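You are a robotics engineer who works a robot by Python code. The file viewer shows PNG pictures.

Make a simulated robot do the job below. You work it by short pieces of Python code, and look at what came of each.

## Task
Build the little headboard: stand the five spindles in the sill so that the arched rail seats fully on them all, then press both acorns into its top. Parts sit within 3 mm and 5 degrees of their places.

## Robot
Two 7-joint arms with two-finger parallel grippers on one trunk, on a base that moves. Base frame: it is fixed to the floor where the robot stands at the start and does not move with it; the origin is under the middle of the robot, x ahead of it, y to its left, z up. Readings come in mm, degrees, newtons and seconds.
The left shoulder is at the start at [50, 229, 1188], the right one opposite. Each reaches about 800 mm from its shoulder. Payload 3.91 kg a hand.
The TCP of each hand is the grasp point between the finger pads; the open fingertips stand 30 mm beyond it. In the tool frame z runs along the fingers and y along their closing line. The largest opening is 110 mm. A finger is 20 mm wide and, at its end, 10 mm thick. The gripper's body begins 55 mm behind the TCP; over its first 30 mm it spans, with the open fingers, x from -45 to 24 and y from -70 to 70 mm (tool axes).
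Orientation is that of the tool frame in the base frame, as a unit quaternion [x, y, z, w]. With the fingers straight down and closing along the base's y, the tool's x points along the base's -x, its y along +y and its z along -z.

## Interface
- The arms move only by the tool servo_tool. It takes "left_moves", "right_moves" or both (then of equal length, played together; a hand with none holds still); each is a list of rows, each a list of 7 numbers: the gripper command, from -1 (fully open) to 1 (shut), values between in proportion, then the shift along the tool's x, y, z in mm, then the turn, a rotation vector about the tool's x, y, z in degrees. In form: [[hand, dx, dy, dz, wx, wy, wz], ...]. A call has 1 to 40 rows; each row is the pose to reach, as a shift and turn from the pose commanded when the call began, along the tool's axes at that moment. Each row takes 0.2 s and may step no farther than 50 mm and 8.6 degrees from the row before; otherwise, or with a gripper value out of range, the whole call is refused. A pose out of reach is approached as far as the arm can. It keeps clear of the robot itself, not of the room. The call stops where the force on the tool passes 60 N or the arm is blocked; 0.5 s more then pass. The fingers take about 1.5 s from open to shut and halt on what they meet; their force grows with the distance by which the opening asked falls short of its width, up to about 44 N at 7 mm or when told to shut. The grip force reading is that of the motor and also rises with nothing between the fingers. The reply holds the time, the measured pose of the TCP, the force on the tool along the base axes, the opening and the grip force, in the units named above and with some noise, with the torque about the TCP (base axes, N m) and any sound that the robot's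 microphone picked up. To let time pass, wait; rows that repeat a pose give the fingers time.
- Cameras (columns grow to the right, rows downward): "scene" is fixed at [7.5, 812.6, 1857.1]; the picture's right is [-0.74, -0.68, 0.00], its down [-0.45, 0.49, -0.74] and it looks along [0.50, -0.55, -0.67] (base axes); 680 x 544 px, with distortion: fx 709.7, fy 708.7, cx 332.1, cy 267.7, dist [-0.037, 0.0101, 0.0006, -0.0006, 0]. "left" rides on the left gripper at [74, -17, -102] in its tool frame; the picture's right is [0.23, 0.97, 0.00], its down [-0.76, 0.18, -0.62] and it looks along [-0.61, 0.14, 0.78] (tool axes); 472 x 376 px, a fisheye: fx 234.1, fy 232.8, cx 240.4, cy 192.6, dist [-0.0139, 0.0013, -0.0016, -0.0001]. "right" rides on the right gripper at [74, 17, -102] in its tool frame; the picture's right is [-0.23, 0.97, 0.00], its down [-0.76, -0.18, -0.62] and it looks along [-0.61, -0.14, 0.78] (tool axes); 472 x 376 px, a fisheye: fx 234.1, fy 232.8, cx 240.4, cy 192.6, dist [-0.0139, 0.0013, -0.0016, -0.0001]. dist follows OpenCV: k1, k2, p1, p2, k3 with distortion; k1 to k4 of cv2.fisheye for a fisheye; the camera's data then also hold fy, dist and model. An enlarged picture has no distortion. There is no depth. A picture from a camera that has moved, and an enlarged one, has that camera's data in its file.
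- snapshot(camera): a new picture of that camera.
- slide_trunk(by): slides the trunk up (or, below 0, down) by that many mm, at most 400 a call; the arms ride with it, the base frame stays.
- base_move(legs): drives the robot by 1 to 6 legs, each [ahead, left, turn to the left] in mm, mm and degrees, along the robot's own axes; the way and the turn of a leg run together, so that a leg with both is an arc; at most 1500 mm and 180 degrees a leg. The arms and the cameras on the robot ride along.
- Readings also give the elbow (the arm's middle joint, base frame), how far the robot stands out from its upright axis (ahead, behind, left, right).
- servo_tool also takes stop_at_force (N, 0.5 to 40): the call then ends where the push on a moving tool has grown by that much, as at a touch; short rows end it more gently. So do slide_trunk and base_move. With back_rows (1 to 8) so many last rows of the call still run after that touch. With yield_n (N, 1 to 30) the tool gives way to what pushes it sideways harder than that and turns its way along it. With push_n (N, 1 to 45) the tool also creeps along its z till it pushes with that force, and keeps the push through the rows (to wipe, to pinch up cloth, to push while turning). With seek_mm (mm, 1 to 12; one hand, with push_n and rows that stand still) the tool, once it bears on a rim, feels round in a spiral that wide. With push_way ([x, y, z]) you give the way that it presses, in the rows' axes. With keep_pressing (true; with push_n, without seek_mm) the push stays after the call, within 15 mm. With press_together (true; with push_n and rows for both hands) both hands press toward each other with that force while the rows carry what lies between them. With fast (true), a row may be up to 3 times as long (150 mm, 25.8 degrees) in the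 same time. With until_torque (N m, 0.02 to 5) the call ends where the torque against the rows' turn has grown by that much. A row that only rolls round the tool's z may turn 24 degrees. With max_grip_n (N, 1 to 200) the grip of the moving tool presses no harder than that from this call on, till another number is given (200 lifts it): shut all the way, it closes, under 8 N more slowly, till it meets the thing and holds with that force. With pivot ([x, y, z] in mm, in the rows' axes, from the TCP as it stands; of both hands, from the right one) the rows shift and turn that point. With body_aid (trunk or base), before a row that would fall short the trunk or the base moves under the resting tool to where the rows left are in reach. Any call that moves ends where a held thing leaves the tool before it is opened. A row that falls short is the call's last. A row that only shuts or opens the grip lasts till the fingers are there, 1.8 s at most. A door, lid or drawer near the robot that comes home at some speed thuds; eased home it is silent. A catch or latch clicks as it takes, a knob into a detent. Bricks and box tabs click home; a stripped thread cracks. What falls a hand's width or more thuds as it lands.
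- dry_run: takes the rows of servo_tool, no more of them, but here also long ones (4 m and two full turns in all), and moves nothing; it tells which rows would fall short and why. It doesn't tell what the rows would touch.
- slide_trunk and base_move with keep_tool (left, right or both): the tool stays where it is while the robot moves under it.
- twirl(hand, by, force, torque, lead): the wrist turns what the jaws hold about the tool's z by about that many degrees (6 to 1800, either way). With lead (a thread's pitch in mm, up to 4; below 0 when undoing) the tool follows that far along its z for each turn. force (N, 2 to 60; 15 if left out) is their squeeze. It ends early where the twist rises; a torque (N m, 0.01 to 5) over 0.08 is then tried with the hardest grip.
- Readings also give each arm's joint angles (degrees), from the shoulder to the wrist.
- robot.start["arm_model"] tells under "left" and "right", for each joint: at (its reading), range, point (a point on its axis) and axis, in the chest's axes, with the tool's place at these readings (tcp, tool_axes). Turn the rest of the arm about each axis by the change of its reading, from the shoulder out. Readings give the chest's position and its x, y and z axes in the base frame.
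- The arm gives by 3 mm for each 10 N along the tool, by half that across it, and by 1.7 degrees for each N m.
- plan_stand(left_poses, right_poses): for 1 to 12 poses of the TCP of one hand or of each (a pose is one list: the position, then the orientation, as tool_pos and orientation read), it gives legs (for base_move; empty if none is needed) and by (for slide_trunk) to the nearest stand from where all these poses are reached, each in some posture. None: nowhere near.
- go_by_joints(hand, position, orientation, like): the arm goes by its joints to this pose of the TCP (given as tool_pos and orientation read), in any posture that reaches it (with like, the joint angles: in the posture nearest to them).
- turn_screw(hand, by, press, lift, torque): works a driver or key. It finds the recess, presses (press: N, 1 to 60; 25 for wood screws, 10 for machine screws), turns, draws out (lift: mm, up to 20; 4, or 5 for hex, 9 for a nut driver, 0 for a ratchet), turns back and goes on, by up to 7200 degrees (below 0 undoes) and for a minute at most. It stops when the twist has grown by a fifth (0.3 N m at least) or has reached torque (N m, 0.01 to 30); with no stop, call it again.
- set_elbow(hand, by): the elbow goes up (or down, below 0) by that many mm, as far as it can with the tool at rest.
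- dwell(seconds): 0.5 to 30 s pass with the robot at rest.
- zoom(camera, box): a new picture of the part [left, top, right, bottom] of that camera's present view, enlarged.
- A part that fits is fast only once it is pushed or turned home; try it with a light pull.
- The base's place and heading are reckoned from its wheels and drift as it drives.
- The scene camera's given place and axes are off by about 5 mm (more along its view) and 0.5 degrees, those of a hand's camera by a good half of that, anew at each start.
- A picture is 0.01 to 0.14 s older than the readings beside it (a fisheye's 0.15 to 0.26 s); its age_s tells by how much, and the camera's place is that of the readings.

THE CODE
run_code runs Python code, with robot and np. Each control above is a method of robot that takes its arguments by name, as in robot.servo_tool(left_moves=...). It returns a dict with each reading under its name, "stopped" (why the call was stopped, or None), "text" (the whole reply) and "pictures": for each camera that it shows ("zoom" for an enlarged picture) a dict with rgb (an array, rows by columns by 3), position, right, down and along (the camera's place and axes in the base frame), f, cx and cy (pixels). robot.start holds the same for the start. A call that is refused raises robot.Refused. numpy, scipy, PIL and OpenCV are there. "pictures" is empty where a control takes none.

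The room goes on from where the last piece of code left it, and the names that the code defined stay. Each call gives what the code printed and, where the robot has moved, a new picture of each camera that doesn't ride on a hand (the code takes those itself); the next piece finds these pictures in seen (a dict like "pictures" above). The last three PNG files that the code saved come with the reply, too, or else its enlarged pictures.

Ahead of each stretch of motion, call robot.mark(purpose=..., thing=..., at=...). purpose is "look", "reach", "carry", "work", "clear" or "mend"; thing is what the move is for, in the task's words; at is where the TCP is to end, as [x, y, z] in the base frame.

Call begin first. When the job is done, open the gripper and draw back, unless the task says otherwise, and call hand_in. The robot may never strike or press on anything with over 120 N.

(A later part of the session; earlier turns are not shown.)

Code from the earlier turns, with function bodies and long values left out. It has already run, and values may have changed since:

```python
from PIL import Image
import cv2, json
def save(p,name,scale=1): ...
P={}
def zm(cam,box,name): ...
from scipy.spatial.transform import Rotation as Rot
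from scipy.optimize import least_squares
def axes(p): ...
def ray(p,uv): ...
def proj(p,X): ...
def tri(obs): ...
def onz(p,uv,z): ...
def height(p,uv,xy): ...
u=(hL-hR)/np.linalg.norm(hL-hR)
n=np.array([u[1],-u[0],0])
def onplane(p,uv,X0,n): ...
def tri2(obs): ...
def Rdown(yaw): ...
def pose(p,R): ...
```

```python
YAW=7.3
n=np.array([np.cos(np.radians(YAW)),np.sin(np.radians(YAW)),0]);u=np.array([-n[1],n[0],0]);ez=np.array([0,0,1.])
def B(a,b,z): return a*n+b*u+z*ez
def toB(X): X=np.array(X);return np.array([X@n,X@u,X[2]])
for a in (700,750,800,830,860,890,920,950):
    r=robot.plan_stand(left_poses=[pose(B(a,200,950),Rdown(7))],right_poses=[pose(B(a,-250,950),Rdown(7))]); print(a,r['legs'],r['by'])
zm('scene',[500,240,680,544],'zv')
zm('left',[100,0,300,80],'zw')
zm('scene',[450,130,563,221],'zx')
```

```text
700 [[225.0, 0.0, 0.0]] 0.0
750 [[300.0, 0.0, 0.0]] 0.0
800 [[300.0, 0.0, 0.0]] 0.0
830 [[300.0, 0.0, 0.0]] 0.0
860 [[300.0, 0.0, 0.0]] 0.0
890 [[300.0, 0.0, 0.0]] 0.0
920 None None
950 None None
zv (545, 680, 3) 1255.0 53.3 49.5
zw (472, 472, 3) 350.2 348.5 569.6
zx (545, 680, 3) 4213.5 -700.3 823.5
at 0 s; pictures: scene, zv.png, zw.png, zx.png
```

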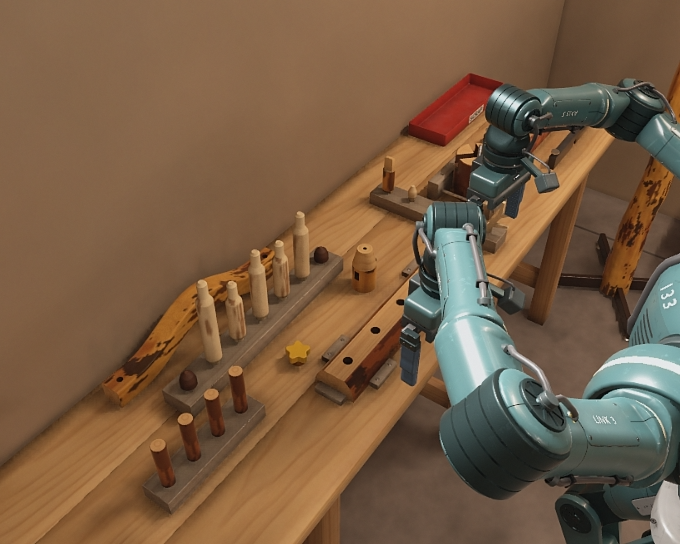

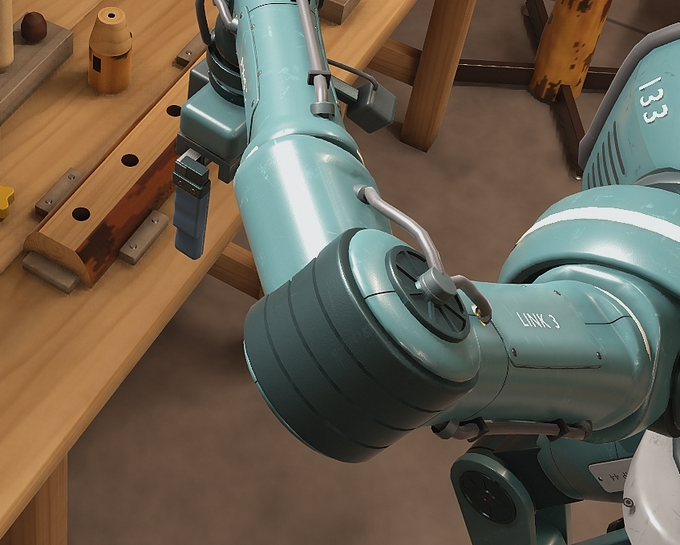

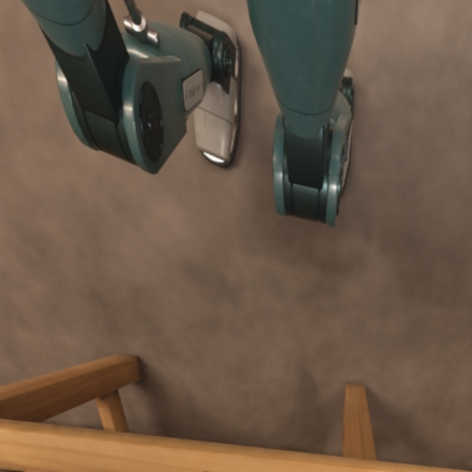

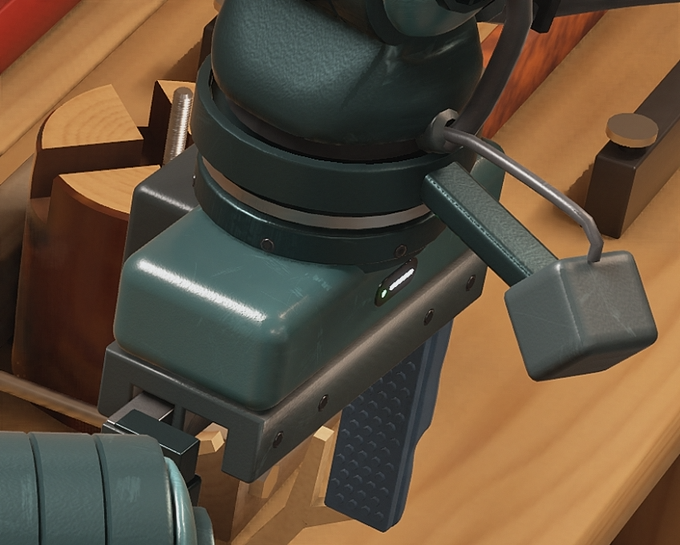

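```python
T=np.array([415.9,-12.5,1166.7])
for uv in [(252,482),(262,415),(480,285),(285,345),(385,530),(325,500),(433,425),(452,340),(537,380),(655,345)]:
    print(uv,onplane('zx',uv,T+[-24,0,0],np.array([1,0,0]))-T, onplane('zx',uv,T+[-10,0,0],np.array([1,0,0]))-T)
T=np.array([333.4,248.7,1151.8])
for uv in [(525,452),(540,435),(530,405),(533,320),(535,268),(553,252),(548,385)]:
    print(uv, onplane('zd',uv,T+[-10,0,0],np.array([1,0,0]))-T)
AM=robot.start['arm_model']
def fk(hand,q):
    m=AM[hand];Rm=np.eye(3);t=np.zeros(3);pts=[]
    for i in range(7):
        a=np.array(m['axis'][i]);a=a/np.linalg.norm(a);p=np.array(m['point'][i])
        pts.append(Rm@p+t)
        Ri=Rot.from_rotvec(a*np.radians(q[i]-m['at'][i])).as_matrix()
        t=Rm@(p-Ri@p)+t;Rm=Rm@Ri
    return Rm@np.array(m['tcp'])+t,Rm@np.array(m['tool_axes']).T,pts
def ik(hand,p,R,q0,chest,head):
    Rc=Rot.from_euler('z',head,degrees=True)
    pc=Rc.inv().apply(np.array(p)-chest);Rt=Rc.inv()*R
    rg=np.array(AM[hand]['range'])
    def f(q):
        a,b,_=fk(hand,q)
        return np.r_[a-pc,300*(Rot.from_matrix(b)*Rt.inv()).as_rotvec(),0.02*(q-q0)]
    s=least_squares(f,np.clip(q0,rg[:,0]+.1,rg[:,1]-.1),bounds=(rg[:,0],rg[:,1]))
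    return s.x,np.linalg.norm(s.fun[:6]),Rc.apply(fk(hand,s.x)[2][3])+chest
chest=B(270,-50,1188)
q=np.array(AM['left']['at'])
for p,y in [(B(799,217,1100),7),(B(799,217,985),7),(B(590,-114,1050),7),(B(799,76,950),7),(B(590,77,940),7),(B(850,145,1000),50),(B(880,145,880),97),(B(750,145,1100),97),(B(590,-114,1080),97),(B(590,-114,1030),97)]:
    q,e,el=ik('left',p,Rdown(y),q,chest,YAW);print(toB(p),y,q,round(e,1),toB(el))
q=np.array(AM['left']['at'])
for p,y in [(B(799,217,1100),7),(B(590,77,940),7),(B(850,145,1000),-40),(B(880,145,880),-83),(B(750,145,1100),-83),(B(590,-114,1080),-83),(B(590,-114,1030),-83)]:
    q,e,el=ik('left',p,Rdown(y),q,chest,YAW);print(toB(p),y,q,round(e,1),toB(el))
q=np.array(AM['right']['at'])
for p,y in [(B(799,-65,1100),7),(B(799,-65,950),7),(B(590,-210,1000),7),(B(799,6,930),7),(B(590,-306,940),7),(B(799,-135,870),7)]:
    q,e,el=ik('right',p,Rdown(y),q,chest,YAW);print(toB(p),y,q,round(e,1),toB(el))
```

```text
(252, 482) [-24.    63.11  61.31] [-10.    35.36  38.4 ]
(262, 415) [-24.    64.52  82.39] [-10.    36.82  60.25]
(480, 285) [-24.   -41.69  65.92] [-10.   -73.25  43.18]
(285, 345) [-24.    59.57 100.41] [-10.    31.69  78.93]
(385, 530) [-24.   -17.3    0.01] [-10.   -47.98 -25.14]
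(325, 500) [-24.    21.53  32.11] [-10.    -7.74   8.13]
(433, 425) [-24.   -32.34  26.29] [-10.   -63.57   2.1 ]
(452, 340) [-24.   -32.32  53.55] [-10.   -63.55  30.36]
(537, 380) [-24.   -91.81   8.93] [ -10.   -125.2   -15.89]
(655, 345) [ -24.   -168.43  -19.77] [ -10.   -204.61  -45.64]
(525, 452) [-10.    65.76 -26.82]
(540, 435) [-10.    57.78 -25.17]
(530, 405) [-10.    66.18  -1.94]
(533, 320) [-10.    70.4   43.79]
(535, 268) [-10.    72.74  70.08]
(553, 252) [-10.    63.59  70.03]
(548, 385) [-10.    56.74  -0.12]
[ 799.  217. 1100.] 7 [-50.48 145.3   43.7   80.59 125.47 -77.42  28.31] 0.0 [ 531.91  344.14 1344.08]
[799. 217. 985.] 7 [-61.34 145.3   40.3   83.84 119.84 -63.42  31.23] 0.0 [ 557.46  344.85 1300.43]
[ 590. -114. 1050.] 7 [-66.   147.    79.57 127.28 107.06 -68.21  90.87] 126.6 [ 568.82  331.34 1294.85]
[799.  76. 950.] 7 [-66.   147.    51.55  96.66 108.48 -58.54  52.42] 64.5 [ 570.41  334.71 1285.91]
[590.  77. 940.] 7 [-66.   147.    51.79 130.07  90.62 -58.65  89.81] 1.0 [ 570.41  334.66 1285.98]
[ 850.  145. 1000.] 50 [-66.   147.    53.22  81.26 114.18 -67.53  80.54] 43.3 [ 570.4   334.41 1286.41]
[880. 145. 880.] 97 [-66.   147.    37.93  86.76 116.06 -46.83 126.12] 108.0 [ 570.1   337.54 1282.11]
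[ 750.  145. 1100.] 97 [-47.76 147.    48.25  94.59 124.37 -74.68 133.48] 0.0 [ 527.47  335.33 1358.45]
[ 590. -114. 1080.] 97 [-66.   147.    82.39 122.08 112.66 -72.02 172.  ] 127.4 [ 568.5   331.21 1295.78]
[ 590. -114. 1030.] 97 [-66.   147.    75.16 124.23 109.06 -65.43 172.  ] 132.9 [ 569.27  331.62 1293.41]
[ 799.  217. 1100.] 7 [-50.48 145.3   43.7   80.59 125.47 -77.42  28.31] 0.0 [ 531.91  344.14 1344.08]
[590.  77. 940.] 7 [-66.   147.    51.79 130.07  90.63 -58.66  89.8 ] 1.0 [ 570.41  334.66 1285.98]
[ 850.  145. 1000.] -40 [-66.   147.    53.22  81.25 114.18 -67.53  -9.46] 43.3 [ 570.4   334.41 1286.41]
[880. 145. 880.] -83 [-66.   147.    37.93  86.76 116.05 -46.83 -53.87] 108.0 [ 570.1   337.54 1282.11]
[ 750.  145. 1100.] -83 [-47.78 147.    48.27  94.56 124.36 -74.69 -46.52] 0.0 [ 527.54  335.33 1358.38]
[ 590. -114. 1080.] -83 [-66.   147.    84.01 125.87 109.78 -72.1    0.65] 123.8 [ 568.31  331.15 1296.31]
[ 590. -114. 1030.] -83 [-66.   147.    76.57 128.11 105.17 -65.59   1.03] 129.5 [ 569.13  331.52 1293.87]
[ 799.  -65. 1100.] 7 [  99.09    8.48  -84.95   65.58  -84.37   99.49 -121.73] 0.0 [ 625.39 -305.05 1238.63]
[799. -65. 950.] 7 [  85.61    9.63  -92.19   68.46  -92.96   85.7  -120.67] 0.0 [ 628.01 -311.19 1163.6 ]
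[ 590. -210. 1000.] 7 [ 90.26  50.41 -89.81 133.27 -89.61  90.17 -96.84] 0.0 [ 532.93 -505.19 1189.04]
[799.   6. 930.] 7 [  83.6    -3.97  -93.23   54.09  -93.56   84.01 -121.28] 0.0 [ 625.84 -237.67 1152.58]
[ 590. -306.  940.] 7 [  83.3    70.36  -95.94  133.53 -100.14   82.71 -115.76] 0.0 [ 441.84 -564.29 1171.61]
[ 799. -135.  870.] 7 [  77.69   19.18  -94.37   72.25  -98.67   78.53 -125.31] 0.0 [ 612.12 -362.07 1122.69]
at 0 s; pictures: none, as the robot has not moved
```

```python
print('knee',tri([('zv',(490,495)),('zw',(343,165))]))
for z in (450,500,550): print(onz('zw',(305,222),z), onz('zw',(215,166),0))
print('leg foot',toB(onz('zw',(347,384),0)),toB(onz('zw',(366,385),0)),toB(onz('zw',(138,356),0)),toB(onz('zw',(140,380),0)))
print('leg',toB(np.r_[tri2([('zv',(68,500)),('zw',(374,450))]),0]))
rp=[pose(B(799,217,985),Rdown(7)),pose(B(799,217,1100),Rdown(7)),pose(B(590,-114,1000),Rdown(7)),pose(B(865,145,880),Rdown(97)),pose(B(750,145,1150),Rdown(97)),pose(B(590,-114,1100),Rdown(97)),pose(B(799,288,870),Rdown(7)),pose(B(590,77,940),Rdown(7)),pose(B(590,-306,940),Rdown(7))]
print(robot.plan_stand(right_poses=rp)['text'])
def Rtilt(yaw,tilt): return Rot.from_rotvec(-u*np.radians(tilt))*Rdown(yaw)
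print(toB(Rtilt(97.3,10).apply([0,0,1])))
for n0,u0,hd in [(275,200,7.3),(275,245,7.3),(260,200,20)]:
  chest=B(n0,u0,1188);print('stand',n0,u0,hd)
  q=np.array(AM['right']['at'])
  for p,y,t in [(B(799,217,1100),7,0),(B(799,217,985),7,0),(B(590,-114,1050),7,0),(B(799,76,950),7,0),(B(590,-19,960),7,0),(B(799,-65,950),7,0),(B(590,-306,940),7,0),(B(590,77,940),7,0),(B(850,145,1000),50,0),(B(892,145,870),97,10),(B(750,145,1100),97,0),(B(590,-114,1080),97,0),(B(590,-114,1030),97,0),(B(799,288,870),7,0),(B(590,96,1030),7,0)]:
    q,e,el=ik('right',p,Rtilt(y,t),q,chest,hd);print(toB(p),y,q,round(e,1),toB(el))
```

```text
knee (array([141.91, 190.32, 859.11]), array([49.39, 49.39]))
[188.73 141.93 450.  ] [ 103.5  -132.36    0.  ]
[193.11 147.54 500.  ] [ 103.5  -132.36    0.  ]
[197.48 153.14 550.  ] [ 103.5  -132.36    0.  ]
leg foot [519.39 215.46   0.  ] [516.04 276.68   0.  ] [ 507.72 -433.03    0.  ] [ 575.3  -444.53    0.  ]
leg [479.61 257.58   0.  ]
legs: [[150.0, 225.0, 0.0], [0.0, 0.0, 60.0]]
by: -200.0
[ 0.17 -0.   -0.98]
stand 275 200 7.3
[ 799.  217. 1100.] 7 [  99.4     3.4   -85.16   61.91  -84.18   99.14 -120.32] 0.0 [ 631.19  -27.52 1240.4 ]
[799. 217. 985.] 7 [  88.98    4.84  -90.9    65.68  -90.52   88.68 -118.84] 0.0 [ 635.53  -35.25 1182.14]
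[ 590. -114. 1050.] 7 [  95.61   81.75  -84.18  132.34  -81.69   97.83 -128.5 ] 0.0 [ 388.64 -332.95 1196.31]
[799.  76. 950.] 7 [  85.07   27.61  -91.28   81.62  -93.81   85.84 -125.5 ] 0.0 [ 607.87 -154.96 1163.14]
[590. -19. 960.] 7 [  84.18   63.63  -92.55  135.54  -97.36   86.42 -107.5 ] 0.0 [ 479.69 -297.88 1171.36]
[799. -65. 950.] 7 [  84.59   45.86  -90.54   84.69  -93.35   85.24 -140.71] 0.0 [ 554.17 -237.58 1166.09]
[ 590. -306.  940.] 7 [  82.07   98.81  -93.85  108.78  -92.64   78.55 -169.51] 0.0 [ 297.29 -338.4  1190.53]
[590.  77. 940.] 7 [  79.86   42.15  -92.28  130.61 -101.63   88.03  -90.88] 0.0 [ 564.3  -222.23 1144.39]
[ 850.  145. 1000.] 50 [  90.47   11.3   -90.47   61.09  -90.02   89.5  -172.  ] 8.4 [ 632.9   -70.16 1190.35]
[892. 145. 870.] 97 [ 104.85    0.57 -147.     82.04  -98.09   31.23 -172.  ] 105.3 [ 629.04  -21.24 1251.28]
[ 750.  145. 1100.] 97 [  89.8    19.1   -71.27  104.24  -89.99  109.23 -172.  ] 104.5 [ 624.14 -112.6  1193.37]
[ 590. -114. 1080.] 97 [  80.64   59.25  -55.1   144.    -72.67  115.   -172.  ] 123.4 [ 497.14 -287.05 1171.21]
[ 590. -114. 1030.] 97 [  73.4    57.47  -59.15  144.    -82.82  115.   -172.  ] 128.8 [ 501.55 -281.14 1146.08]
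[799. 288. 870.] 7 [  70.51  -12.77  -79.42   41.64 -113.64   85.41 -126.11] 0.0 [ 607.16   58.66 1092.05]
[ 590.   96. 1030.] 7 [ 76.27  34.99 -69.06 129.87 -90.49 107.07 -86.95] 0.0 [ 583.82 -191.47 1132.14]
stand 275 245 7.3
[ 799.  217. 1100.] 7 [  98.91   11.31  -84.64   69.19  -84.27   99.7  -120.93] 0.0 [ 628.88  -25.31 1237.53]
[799. 217. 985.] 7 [  88.58   12.72  -90.23   72.69  -91.16   89.07 -119.71] 0.0 [ 631.7   -32.77 1180.32]
[ 590. -114. 1050.] 7 [  94.99   88.37  -83.8   128.79  -82.82   98.61 -138.72] 0.0 [ 353.36 -293.32 1192.67]
[799.  76. 950.] 7 [  84.39   34.01  -90.24   83.97  -94.28   86.15 -129.58] 0.0 [ 591.85 -140.85 1161.69]
[590. -19. 960.] 7 [  83.15   73.03  -91.42  135.1   -97.06   85.8  -117.35] 0.0 [ 433.72 -274.69 1174.46]
[799. -65. 950.] 7 [  83.99   50.38  -89.64   83.03  -93.29   85.29 -146.92] 0.0 [ 536.9  -210.07 1165.81]
[ 590. -306.  940.] 7 [  53.15   99.64  -69.21  103.79  -90.1    73.63 -172.  ] 19.3 [ 302.47 -292.76 1213.79]
[590.  77. 940.] 7 [  63.01   50.87  -74.17  133.41 -106.02   97.32 -100.54] 0.0 [ 515.09 -212.36 1097.32]
[ 850.  145. 1000.] 50 [  90.84   18.78  -91.11   67.84  -90.04   88.99 -172.  ] 14.5 [ 624.9   -64.91 1192.  ]
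[892. 145. 870.] 97 [ 105.01    6.61 -147.     85.22 -103.06   31.36 -172.  ] 105.7 [ 627.99   -8.87 1251.9 ]
[ 750.  145. 1100.] 97 [  85.85   23.57  -65.46  108.52  -89.99  114.87 -172.  ] 114.5 [ 616.25  -91.31 1175.19]
[ 590. -114. 1080.] 97 [  83.     62.98  -57.39  144.    -72.13  115.   -172.  ] 156.2 [ 480.95 -252.54 1179.72]
[ 590. -114. 1030.] 97 [  75.54   61.28  -61.35  144.    -82.45  115.   -172.  ] 160.8 [ 486.54 -247.44 1156.25]
[799. 288. 870.] 7 [  69.2    -2.91  -78.82   54.19 -113.86   87.35 -124.09] 0.0 [ 614.87   51.3  1082.01]
[ 590.   96. 1030.] 7 [ 75.17  44.98 -66.92 133.28 -89.17 106.19 -93.4 ] 0.0 [ 551.53 -190.15 1136.13]
stand 260 200 20
[ 799.  217. 1100.] 7 [  98.55   22.43  -84.45   75.61  -84.44  100.46 -112.92] 0.0 [ 664.56  -45.97 1233.66]
[799. 217. 985.] 7 [  88.16   23.91  -89.55   78.95  -91.59   89.39 -111.95] 0.0 [ 666.96  -53.09 1178.82]
[ 590. -114. 1050.] 7 [  95.84  102.47  -82.44  137.69  -80.96   99.82 -131.09] 0.0 [ 380.12 -322.34 1185.8 ]
[799.  76. 950.] 7 [  83.81   46.59  -89.88   92.36  -94.44   85.81 -121.07] 0.0 [ 626.29 -169.   1163.52]
[590. -19. 960.] 7 [  81.92   83.07  -91.6   142.5   -98.25   84.93 -107.19] 0.0 [ 481.44 -297.83 1179.43]
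[799. -65. 950.] 7 [  83.16   65.42  -89.62   93.91  -93.25   84.37 -138.35] 0.0 [ 561.78 -247.2  1170.62]
[ 590. -306.  940.] 7 [  74.94  117.32  -92.64  111.86  -90.03   72.66 -172.  ] 4.9 [ 304.14 -316.52 1219.52]
[590.  77. 940.] 7 [  76.98   58.83  -90.31  138.36 -103.04   87.45  -87.16] 0.0 [ 583.87 -223.08 1147.92]
[ 850.  145. 1000.] 50 [  87.1    30.4   -84.64   72.53  -93.56   92.95 -168.08] 0.0 [ 660.24  -87.8  1175.82]
[892. 145. 870.] 97 [ 105.64   17.4  -147.     87.67 -100.85   35.36 -172.  ] 88.7 [ 662.58  -28.41 1252.47]
[ 750.  145. 1100.] 97 [  84.72   33.38  -63.7   109.24  -89.05  115.   -172.  ] 84.1 [ 655.16 -105.19 1172.1 ]
[ 590. -114. 1080.] 97 [  77.21   74.04  -48.74  144.    -67.31  115.   -172.  ] 124.4 [ 521.41 -277.13 1178.8 ]
[ 590. -114. 1030.] 97 [  64.9    71.45  -48.43  144.    -78.54  115.   -172.  ] 132.4 [ 527.83 -270.78 1152.18]
[799. 288. 870.] 7 [  65.55    6.91  -70.88   60.2  -118.78   90.78 -118.04] 0.0 [ 641.15   32.13 1065.62]
[ 590.   96. 1030.] 7 [ 68.77  49.56 -59.47 137.79 -88.96 109.43 -82.25] 0.0 [ 606.87 -187.01 1119.91]
at 0 s; pictures: scene
```

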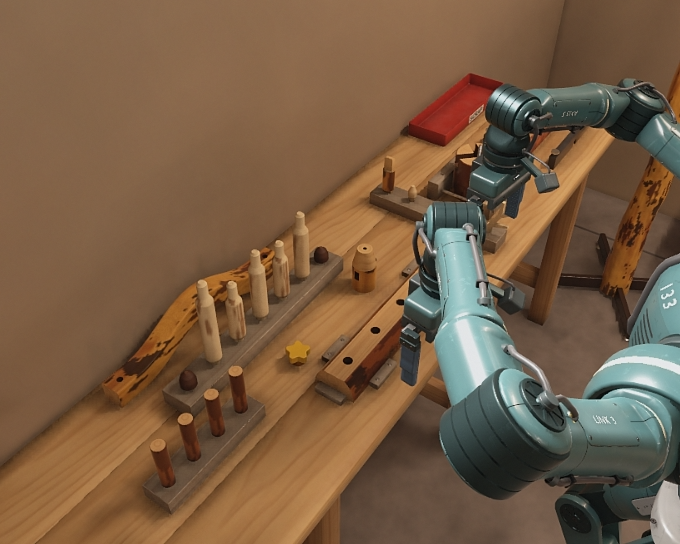

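```python
def draw_caps(p,caps,name):
    im=p['rgb'].copy();ov=im.copy()
    for a,b,r,col in caps:
        for t in np.linspace(0,1,25):
            X=a+(b-a)*t;d=(X-p['position'])@p['along'];uv=proj(p,X)
            cv2.circle(ov,(int(uv[0]),int(uv[1])),int(r*p['f']/d),col,-1)
    im=cv2.addWeighted(im,.55,ov,.45,0);Image.fromarray(im).save(name)
for k,(n0,u0,hd) in enumerate([(265,200,7.3),(265,215,15)]):
    chest=B(n0,u0,1188);Rc=Rot.from_euler('z',hd,degrees=True);caps=[]
    q,e,el=ik('right',B(590,-114,1060),Rdown(-82.7),np.array([90,70,-90,130,-90,90,-40.]),chest,hd);print(q,e)
    print(ik('right',B(892,145,870),Rtilt(-82.7,10),q,chest,hd)[:2])
    for hand,qq,col in [('left',np.array(AM['left']['at']),(255,0,0)),('right',q,(0,0,255))]:
        t,Rm,pts=fk(hand,qq);W=[Rc.apply(x)+chest for x in pts+[t]]
        caps+=[(W[1],W[3],55,col),(W[3],W[5],50,col),(W[5],W[7],50,col)]
    caps+=[(chest-[0,0,300],chest,140,(0,255,0)),(chest,chest+[0,0,250],95,(0,255,0))]
    caps+=[(B(590,120,970),B(590,-114,1030),12,(255,255,255)),(B(590,-350,970),B(590,-114,1030),12,(255,255,255))]
    draw_caps(P['s0'],caps,f'occ{k}.png')
```

```text
[ 97.17  79.93 -84.05 129.93 -80.61  99.12 -39.18] 0.0019018026656383023
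(array([ 78.55,   2.6 , -95.79,  40.64, -99.47,  69.56, -49.15]), np.float64(0.03907542224757142))
[ 97.    95.92 -82.22 134.07 -80.14 101.04 -43.24] 0.0034837286807522967
(array([  77.85,   20.49,  -93.55,   58.81, -103.57,   70.79,  -40.86]), np.float64(0.021225004520380977))
at 0 s; pictures: occ0.png, occ1.png
```

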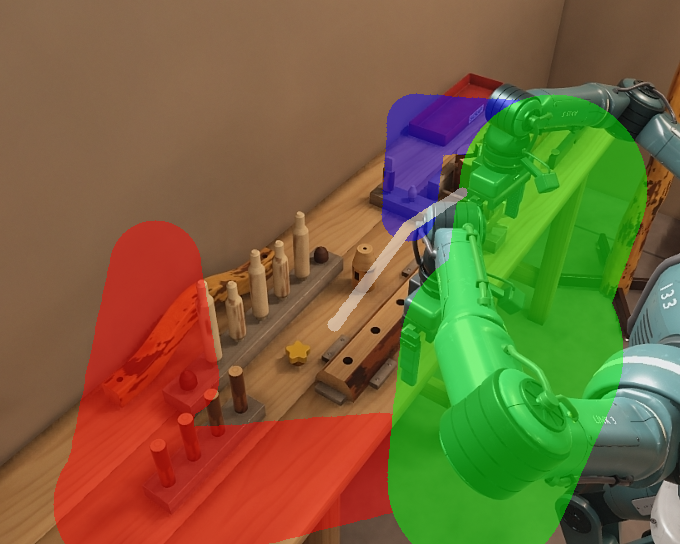

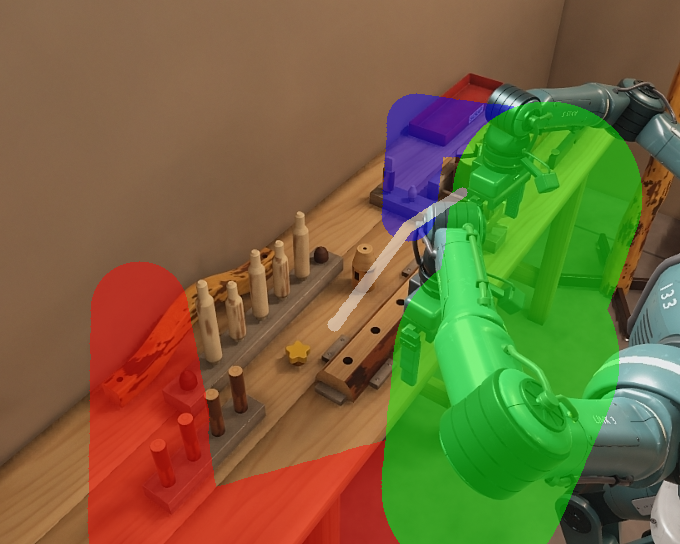

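```python
robot.mark(purpose='reach',thing='long spindle',at=[648,304,1167])
S=robot.base_move(legs=[[259,214,10.9]])
print(S['text'])
def snap(cam,name,scale=2):
    p=robot.snapshot(camera=cam)['pictures'][cam];P[name]=p;save(p,name+'.png',scale if cam!='scene' else 1);return p
snap('right','r1');snap('left','l1')
```

```text
time: 6.5
left_tool_pos: [484.2, 475.9, 1151.8]
left_orientation: [-0.077, 0.997, -0.001, -0.001]
left_ft_force: [0.8, -0.4, -0.1]
left_moment: [0.0, 0.03, 0.01]
left_gripper_width: 110.3
left_grasp_force: 0.1
left_joint angles: [-20.3, 126.6, 40.7, 123.6, 126.6, -83.1, 50.7]
left_elbow: [250.5, 664.5, 1366.6]
right_tool_pos: [606.5, 229.5, 1167.5]
right_orientation: [-0.077, 0.997, 0.0, 0.0]
right_ft_force: [0.0, 0.3, 0.6]
right_moment: [-0.02, -0.04, 0.0]
right_gripper_width: 110.1
right_grasp_force: 0.1
right_joint angles: [104.9, 15.3, -77.6, 90.8, -74.8, 105.7, -100.8]
right_elbow: [575.7, -57.1, 1272.9]
trunk travel left (down, up): [-408.0, 95.0]
robot x, y, heading: [192.5, 181.3, 8.8]
stands out: [461.0, 295.0, 543.0, 354.0]
chest position: [192.8, 180.5, 1187.9]
chest axes: [[0.9882, 0.1529, 0.0], [-0.1529, 0.9882, 0.0], [0.0, 0.0, 1.0]]
stops so far: 1
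stopped in leg 1: the robot was blocked (the scanner: something stands in the base's way); the commanded pose is now the measured one
at 6 s; pictures: scene, r1.png, l1.png
```

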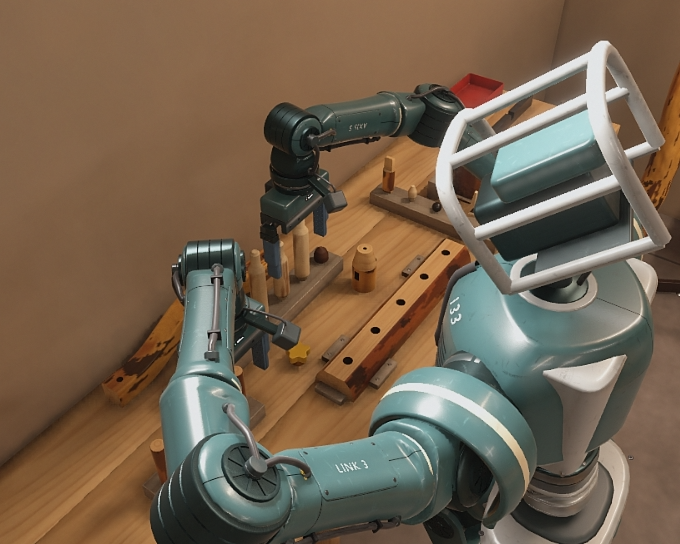

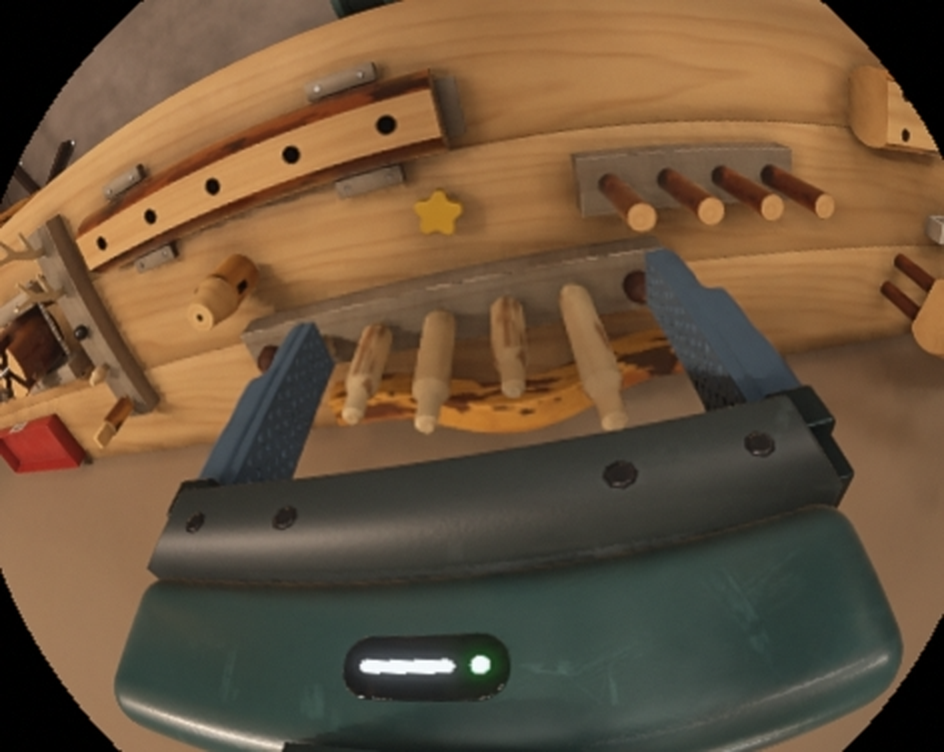

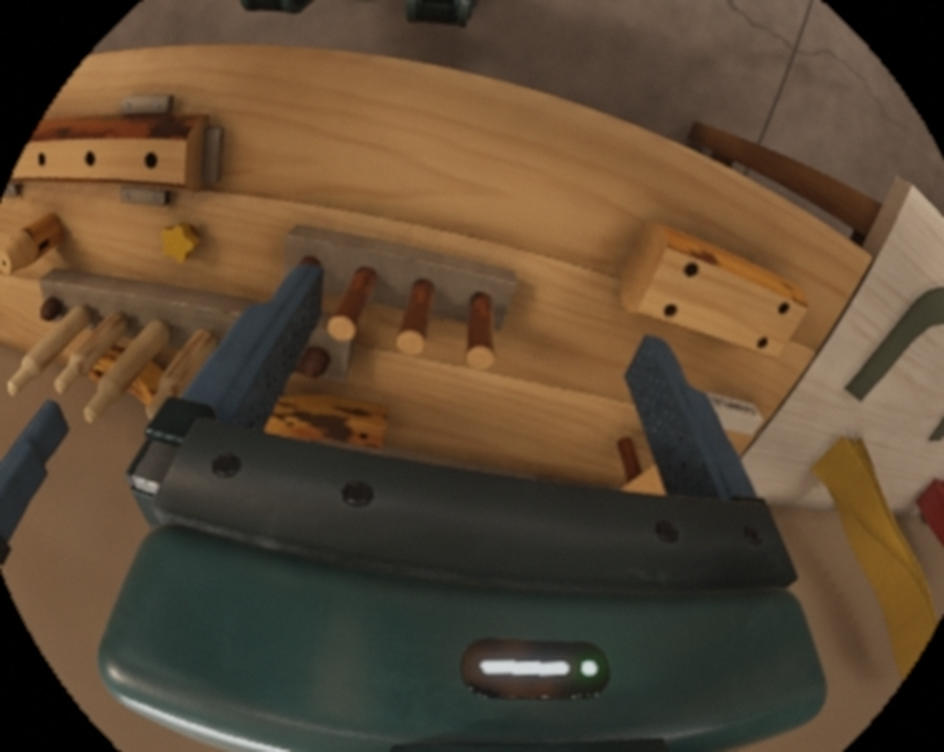

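```python
rp=[pose(B(799,217,985),Rdown(7)),pose(B(799,217,1080),Rdown(7)),pose(B(590,-114,1000),Rdown(7)),pose(B(892,145,870),Rtilt(-82.7,10)),pose(B(750,145,1100),Rdown(-83)),pose(B(590,-114,1080),Rdown(-83)),pose(B(799,288,870),Rdown(7)),pose(B(590,77,940),Rdown(7)),pose(B(590,-306,940),Rdown(-10))]
print(robot.plan_stand(right_poses=rp)['text'])
for hd in (8.8,20,25,30):
  chest=np.array(S['chest position']);print('stand',hd)
  q=np.array(AM['right']['at'])
  for p,y,t in [(B(799,217,1080),7,0),(B(799,217,985),7,0),(B(590,-114,1050),7,0),(B(590,-19,960),7,0),(B(799,-65,950),7,0),(B(590,-306,940),7,0),(B(590,77,940),7,0),(B(892,145,870),-83,10),(B(590,-114,1080),-83,0),(B(799,288,870),7,0),(B(590,96,1030),7,0)]:
    q,e,el=ik('right',p,Rtilt(y,t),q,chest,hd);print(toB(p),y,q,round(e,1),toB(el))
```

```text
legs: [[-75.0, 0.0, 0.0], [0.0, 0.0, 60.0]]
by: -100.0
stand 8.8
[ 799.  217. 1080.] 7 [  98.49  -18.    -88.77   18.26  -86.12   97.22 -141.61] 0.1 [ 552.5    49.12 1230.96]
[799. 217. 985.] 7 [  89.1   -14.44  -91.9    26.04  -88.88   88.48 -137.72] 0.0 [ 562.71   31.24 1182.6 ]
[ 590. -114. 1050.] 7 [  96.12   68.56  -86.37  122.91  -83.02   96.59 -123.37] 0.0 [ 408.45 -350.82 1203.22]
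[590. -19. 960.] 7 [  85.39   51.86  -92.41  122.93  -95.68   86.49 -106.89] 0.0 [ 482.56 -299.08 1170.41]
[799. -65. 950.] 7 [  85.12   33.47  -90.54   66.88  -92.48   85.44 -144.67] 0.0 [ 542.72 -220.29 1164.79]
[ 590. -306.  940.] 7 [  82.55   88.85  -93.05  105.79  -93.03   79.95 -160.99] 0.0 [ 304.03 -381.84 1183.48]
[590.  77. 940.] 7 [ 81.85  33.21 -92.18 115.81 -99.04  87.01 -95.23] 0.0 [ 541.52 -219.14 1148.83]
[892. 145. 870.] -83 [  77.15  -14.67  -87.69    7.54 -101.76   66.85  -64.22] 26.0 [ 555.13   32.23 1123.08]
[ 590. -114. 1080.] -83 [ 93.95  67.36 -77.9  121.56 -80.29 102.55 -32.77] 0.0 [ 414.12 -348.01 1201.55]
[799. 288. 870.] 7 [  76.35  -23.    -89.98   17.74  -99.28   75.95 -136.59] 37.7 [ 536.13   73.45 1122.41]
[ 590.   96. 1030.] 7 [ 90.51  29.51 -84.42 114.6  -87.16  95.11 -92.95] 0.0 [ 553.15 -201.1  1192.33]
stand 20
[ 799.  217. 1080.] 7 [  97.51    9.32  -87.3    52.84  -86.43   97.58 -123.07] 0.0 [ 618.88  -20.28 1229.22]
[799. 217. 985.] 7 [  88.94   10.52  -90.66   55.6   -90.38   88.71 -121.91] 0.0 [ 622.26  -26.14 1181.96]
[ 590. -114. 1050.] 7 [  95.62   87.66  -84.07  131.49  -82.12   98.47 -122.57] 0.0 [ 412.59 -352.17 1193.16]
[590. -19. 960.] 7 [  83.76   69.09  -91.66  132.58  -96.71   86.01 -103.23] 0.0 [ 500.73 -305.17 1173.29]
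[799. -65. 950.] 7 [  84.14   53.48  -89.89   81.54  -92.78   84.94 -138.82] 0.0 [ 560.07 -245.45 1167.47]
[ 590. -306.  940.] 7 [  81.51  108.24  -94.76  111.55  -92.26   77.09 -163.54] 0.0 [ 303.78 -368.21 1197.83]
[590.  77. 940.] 7 [ 81.51  48.22 -92.7  125.87 -99.9   86.02 -88.87] 0.0 [ 574.7  -222.3  1154.28]
[892. 145. 870.] -83 [  77.08    8.54  -89.46   32.63 -102.21   70.64  -50.68] 0.0 [ 613.43  -17.17 1118.89]
[ 590. -114. 1080.] -83 [ 92.83  86.26 -74.7  130.02 -77.97 103.66 -31.77] 0.0 [ 419.21 -349.81 1195.14]
[799. 288. 870.] 7 [  77.17  -14.24  -91.72   16.24  -94.96   78.46 -135.83] 0.2 [ 573.3    98.7  1121.67]
[ 590.   96. 1030.] 7 [ 91.8   44.38 -85.34 124.77 -85.56  94.12 -86.39] 0.0 [ 587.41 -203.76 1196.93]
stand 25
[ 799.  217. 1080.] 7 [  97.2    18.59  -86.76   61.83  -86.56   98.09 -118.32] 0.0 [ 639.32  -34.05 1226.65]
[799. 217. 985.] 7 [  88.65   19.69  -90.1    64.27  -90.9    88.95 -117.41] 0.0 [ 641.86  -39.27 1180.84]
[ 590. -114. 1050.] 7 [  95.61   96.74  -83.08  134.72  -81.61   99.3  -123.37] 0.0 [ 409.69 -349.05 1188.69]
[590. -19. 960.] 7 [  83.42   77.34  -91.98  136.56  -97.11   85.28 -102.46] 0.0 [ 504.7  -306.03 1177.21]
[799. -65. 950.] 7 [  83.93   62.25  -90.17   86.91  -92.53   84.31 -137.2 ] 0.0 [ 565.5  -251.93 1170.7 ]
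[ 590. -306.  940.] 7 [  81.51  116.78  -96.13  113.12  -91.87   75.89 -165.63] 0.0 [ 303.11 -357.36 1203.82]
[590.  77. 940.] 7 [  81.56   55.27  -93.38  130.21 -100.36   85.27  -86.49] 0.0 [ 587.15 -222.32 1158.4 ]
[892. 145. 870.] -83 [  76.6    20.3   -89.23   46.12 -103.77   71.43  -43.71] 0.0 [ 634.36  -44.97 1119.16]
[ 590. -114. 1080.] -83 [ 91.87  95.32 -72.79 133.19 -76.81 103.9  -32.54] 0.0 [ 416.34 -347.19 1193.52]
[799. 288. 870.] 7 [  77.34    1.02  -91.42   37.86  -96.57   79.03 -124.36] 0.1 [ 615.37   57.36 1119.4 ]
[ 590.   96. 1030.] 7 [ 91.15  51.28 -84.3  129.19 -85.27  94.65 -83.86] 0.0 [ 600.62 -203.35 1194.09]
stand 30
[ 799.  217. 1080.] 7 [  96.94   27.44  -86.2    69.61  -86.62   98.69 -114.37] 0.0 [ 657.2   -44.03 1223.56]
[799. 217. 985.] 7 [  88.3    28.52  -89.54   71.86  -91.31   89.2  -113.65] 0.0 [ 659.    -49.04 1179.7 ]
[ 590. -114. 1050.] 7 [  95.79  106.17  -82.16  137.49  -81.13  100.21 -124.99] 0.0 [ 403.64 -343.15 1183.85]
[590. -19. 960.] 7 [  83.6    86.04  -93.03  140.28  -97.54   84.34 -102.38] 0.0 [ 505.25 -305.67 1182.27]
[799. -65. 950.] 7 [  84.2    70.97  -91.19   91.67  -92.09   83.38 -136.16] 0.0 [ 569.3  -255.76 1175.38]
[ 590. -306.  940.] 7 [  81.9   125.18  -97.7   114.02  -91.56   75.01 -168.26] 0.0 [ 302.17 -343.91 1208.18]
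[590.  77. 940.] 7 [  81.74   62.6   -94.36  134.41 -100.94   84.35  -84.5 ] 0.0 [ 597.54 -221.73 1163.36]
[892. 145. 870.] -83 [  76.17   30.43  -89.45   55.94 -104.27   71.53  -38.79] 0.0 [ 651.17  -62.42 1121.77]
[ 590. -114. 1080.] -83 [ 91.29 104.82 -71.35 135.9  -75.66 103.94 -34.21] 0.0 [ 409.79 -341.96 1192.94]
[799. 288. 870.] 7 [  77.05   11.67  -90.81   49.82  -97.58   79.24 -118.04] 0.0 [ 641.86   38.41 1118.68]
[ 590.   96. 1030.] 7 [ 90.34  58.46 -83.03 133.5  -84.86  95.14 -81.71] 0.0 [ 611.81 -202.5  1191.4 ]
at 6 s; pictures: scene
```

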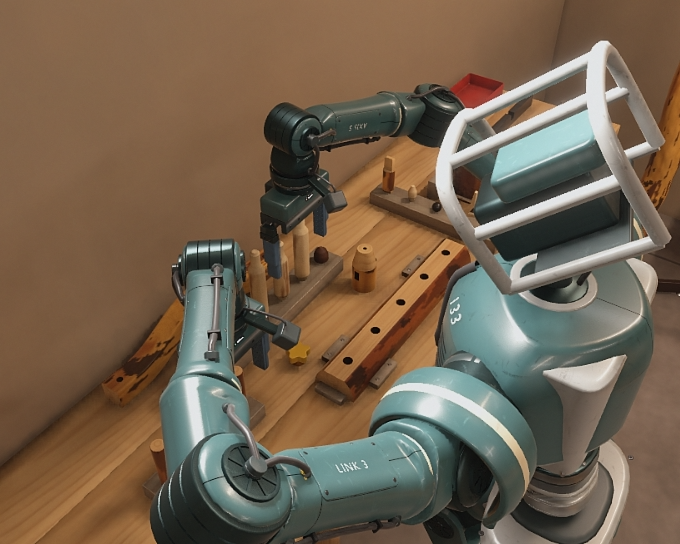

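```python
zm('scene',[360,230,473,321],'s_sillR')
zm('scene',[310,290,423,381],'s_sillL')
zm('right',[35,25,230,145],'r1_sill')
```

```text
s_sillR (545, 680, 3) 4236.6 -164.7 225.9
s_sillL (545, 680, 3) 4240.5 133.9 -133.5
r1_sill (472, 472, 3) 224.8 481.9 481.9
at 6 s; pictures: s_sillR.png, s_sillL.png, r1_sill.png
```

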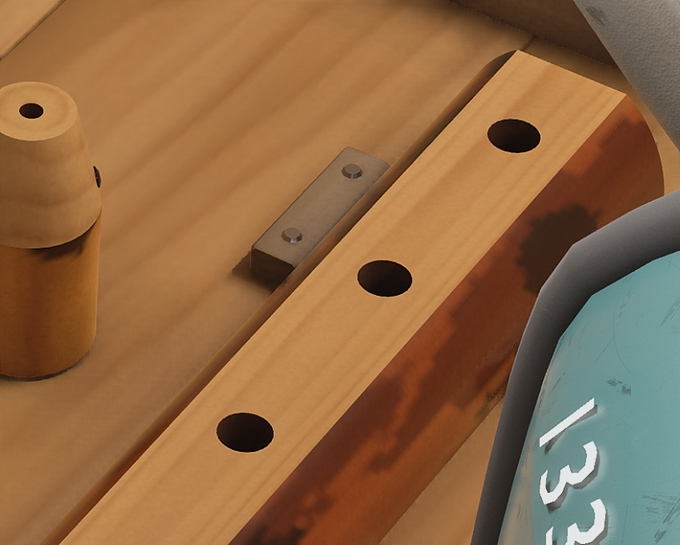

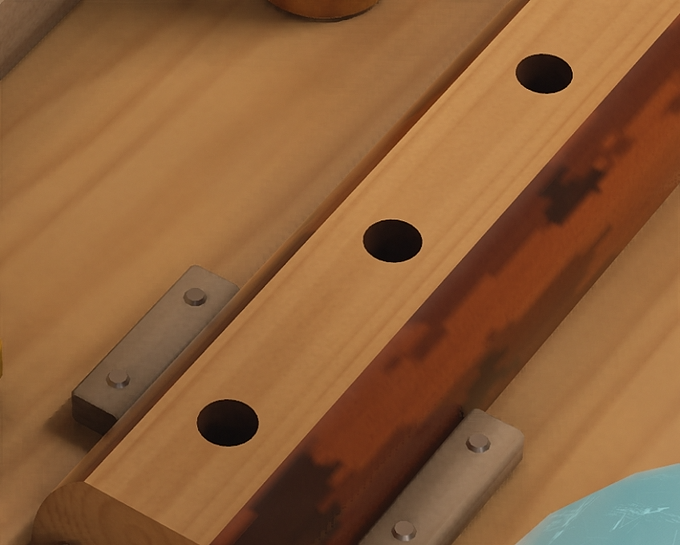

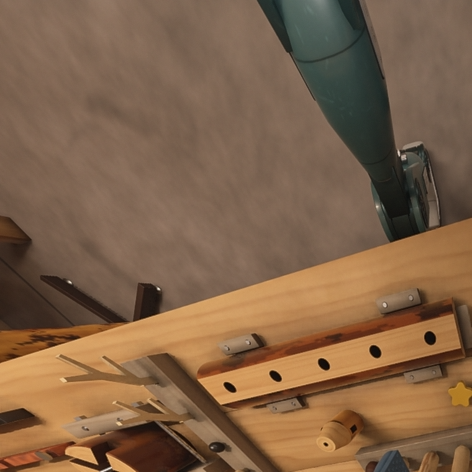

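```python
robot.mark(purpose='reach',thing='long spindle',at=[577,342,1167])
S=robot.base_move(legs=[[0,0,16]])
print(S['text'])
snap('right','r2');snap('left','l2')
```

```text
time: 7.9
left_tool_pos: [392.7, 543.7, 1151.3]
left_orientation: [-0.213, 0.977, 0.0, 0.0]
left_ft_force: [0.4, 0.6, -1.2]
left_moment: [-0.01, 0.0, -0.01]
left_gripper_width: 110.3
left_grasp_force: 0.1
left_joint angles: [-20.3, 126.6, 40.7, 123.7, 126.6, -83.0, 50.7]
left_elbow: [114.9, 664.3, 1368.7]
right_tool_pos: [576.5, 340.8, 1167.5]
right_orientation: [-0.213, 0.977, 0.0, 0.0]
right_ft_force: [-0.2, -0.2, 0.3]
right_moment: [0.02, -0.01, -0.04]
right_gripper_width: 110.1
right_grasp_force: 0.0
right_joint angles: [104.9, 15.3, -77.6, 90.7, -74.8, 105.7, -100.8]
right_elbow: [621.9, 56.2, 1272.1]
trunk travel left (down, up): [-408.0, 95.0]
robot x, y, heading: [190.0, 177.2, 24.7]
stands out: [461.0, 295.0, 542.0, 354.0]
chest position: [193.0, 180.2, 1187.9]
chest axes: [[0.9096, 0.4156, -0.0001], [-0.4156, 0.9096, 0.0003], [0.0002, -0.0002, 1.0]]
stops so far: 1
at 8 s; pictures: scene, r2.png, l2.png
```

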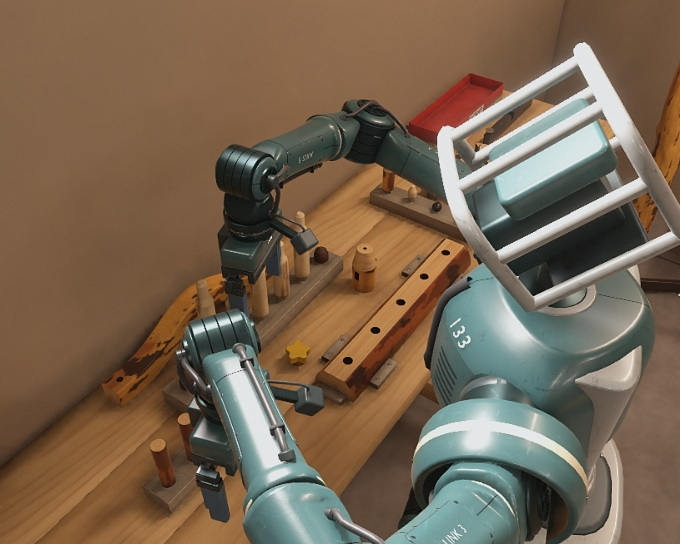

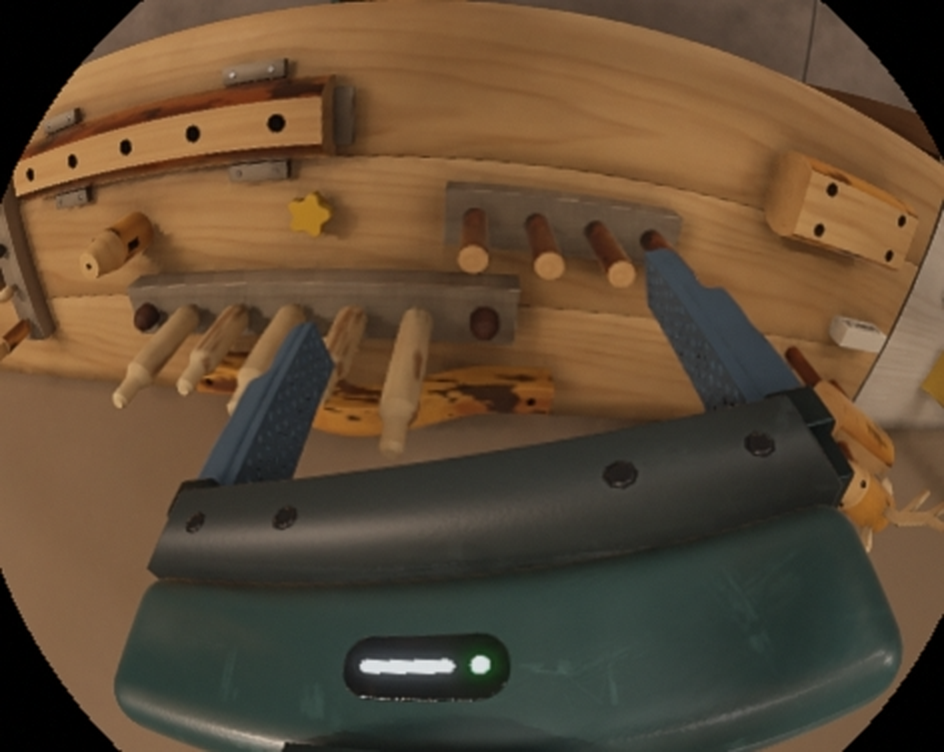

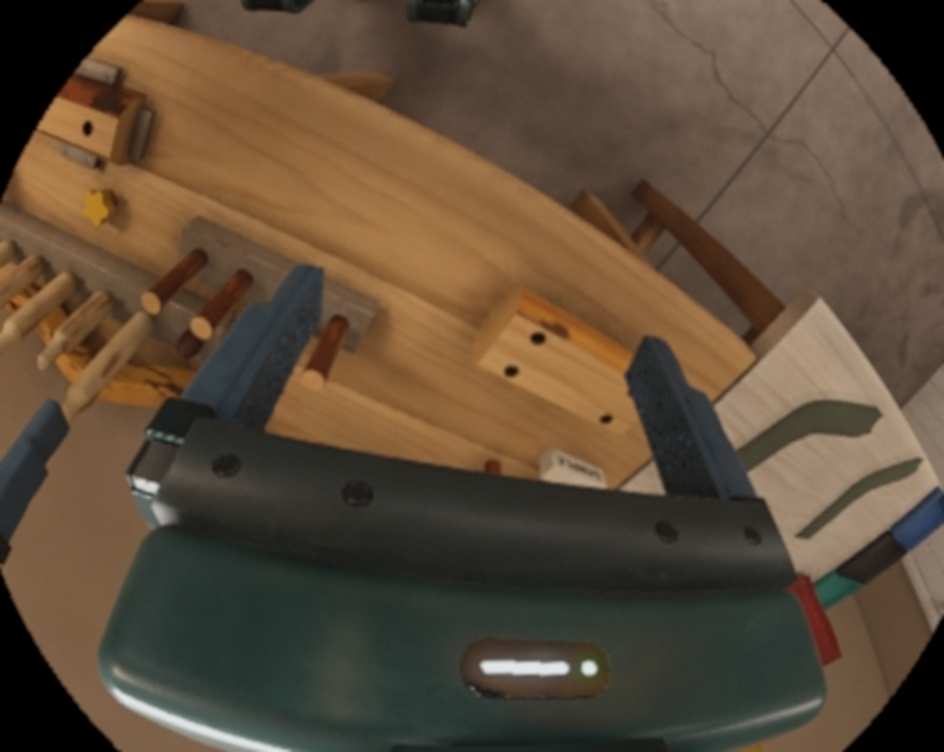

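```python
META={}
VIEW=[2]
def zat(cam,X,half=40,name=None,sv=True):
    base=robot.snapshot(camera=cam)['pictures'][cam]
    uv=proj(base,X); H,W=base['rgb'].shape[:2]
    hw,hh=(half,half) if cam!='scene' else (half*1.25,half)
    cxx=min(max(uv[0],hw),W-hw); cyy=min(max(uv[1],hh),H-hh)
    box=[int(round(v)) for v in (cxx-hw,cyy-hh,cxx+hw,cyy+hh)]
    z=robot.zoom(camera=cam,box=box)['pictures']['zoom']; z['cam']=cam; z['view']=VIEW[0]
    if name:
        P[name]=z
        if sv: save(z,name+'.png',2 if cam!='scene' else 1)
    return z
def darkblob(z,uv,rad=60,thr=None):
    g=cv2.GaussianBlur(z['rgb'][:,:,0].astype(np.float32),(0,0),0.8)
    H,W=g.shape
    x0,x1,y0,y1=int(max(uv[0]-rad,0)),int(min(uv[0]+rad,W)),int(max(uv[1]-rad,0)),int(min(uv[1]+rad,H))
    s=g[y0:y1,x0:x1]
    if thr is None: thr=(np.percentile(s,2)+np.percentile(s,70))/2+8
    k=4; sb=cv2.resize(s,None,fx=k,fy=k,interpolation=cv2.INTER_CUBIC)
    cs,_=cv2.findContours((sb<thr).astype(np.uint8),cv2.RETR_EXTERNAL,cv2.CHAIN_APPROX_NONE)
    best=None
    for c in cs:
        if len(c)<40: continue
        e=cv2.fitEllipse(c); ar=cv2.contourArea(c)/(np.pi*e[1][0]*e[1][1]/4)
        ctr=(np.array(e[0])+.5)/k-.5+[x0,y0]; d=np.linalg.norm(ctr-uv)
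        if 0.96<ar<1.04 and (best is None or d<best[0]): best=(d,ctr,np.array(e[1])/k)
    return best
H0=[np.array(v,float) for v in [(575,152.4,836),(587,57.5,836),(599.5,-37.5,836),(611.7,-133,836),(623.5,-229,836)]]
OBS=[]
for cam in ('right','scene'):
  for i,h in enumerate(H0):
    z=zat(cam,h,45,f'h{i}_{cam}2',False); uv=proj(z,h); b=darkblob(z,uv)
    print(cam,i,z['f'],z['along'],z['position'],uv,b)
    if b: OBS.append((f'H{i}',z,b[1]))
T0=[np.array(v,float) for v in [(764.7,318.2,1033),(775,248.4,975.6),(785.5,178.7,1001),(795.5,109,974.5),(806,39.3,1000)]]
zat('right',T0[0]-[0,0,40],40,'t0_2');zat('right',(T0[3]+T0[4])/2-[0,0,60],40,'t34_2');zat('right',[780,420,860],40,'a0_2')
```

```text
right 0 622.8 [ 0.61  0.12 -0.78] [ 502.5  323.8 1267.9] [288.29 293.91] (np.float64(24.650585319818056), array([269.92, 277.47]), array([30.89, 44.38]))
right 1 489.4 [ 0.61  0.12 -0.78] [ 502.5  323.8 1267.9] [310.87 305.02] (np.float64(23.504046842484552), array([292.82, 289.97]), array([22.94, 38.12]))
right 2 263.6 [ 0.61  0.12 -0.78] [ 502.5  323.8 1267.9] [285.36 378.12] (np.float64(15.625982033906316), array([273.19, 368.31]), array([11.74, 22.61]))
right 3 260.3 [ 0.61  0.12 -0.78] [ 502.5  323.8 1267.9] [206.48 367.13] (np.float64(17.787888513024946), array([192.43, 356.22]), array([10.8 , 24.18]))
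right 4 255.7 [ 0.61  0.12 -0.78] [ 502.5  323.8 1267.9] [126.27 353.86] (np.float64(19.273254330816208), array([110.85, 342.31]), array([10.02, 25.96]))
scene 0 4264.9 [ 0.5  -0.55 -0.67] [   7.5  812.6 1857.1] [341.05 269.62] (np.float64(0.05746571404560309), array([341.1 , 269.59]), array([47.17, 61.88]))
scene 1 4264.9 [ 0.5  -0.55 -0.67] [   7.5  812.6 1857.1] [339.13 272.52] (np.float64(0.9884983706317075), array([338.67, 273.4 ]), array([43.08, 59.37]))
scene 2 4261.8 [ 0.5  -0.55 -0.67] [   7.5  812.6 1857.1] [340.81 271.33] (np.float64(2.350732266927929), array([340.55, 273.67]), array([39.51, 56.93]))
scene 3 4258.7 [ 0.5  -0.55 -0.67] [   7.5  812.6 1857.1] [337.87 270.8 ] (np.float64(4.871246021929601), array([336.12, 275.34]), array([36.31, 54.87]))
scene 4 4252.3 [ 0.5  -0.55 -0.67] [   7.5  812.6 1857.1] [338.23 270.  ] (np.float64(7.937269584234316), array([333.75, 276.55]), array([33.57, 52.99]))
at 8 s; pictures: t0_2.png, t34_2.png, a0_2.png
```

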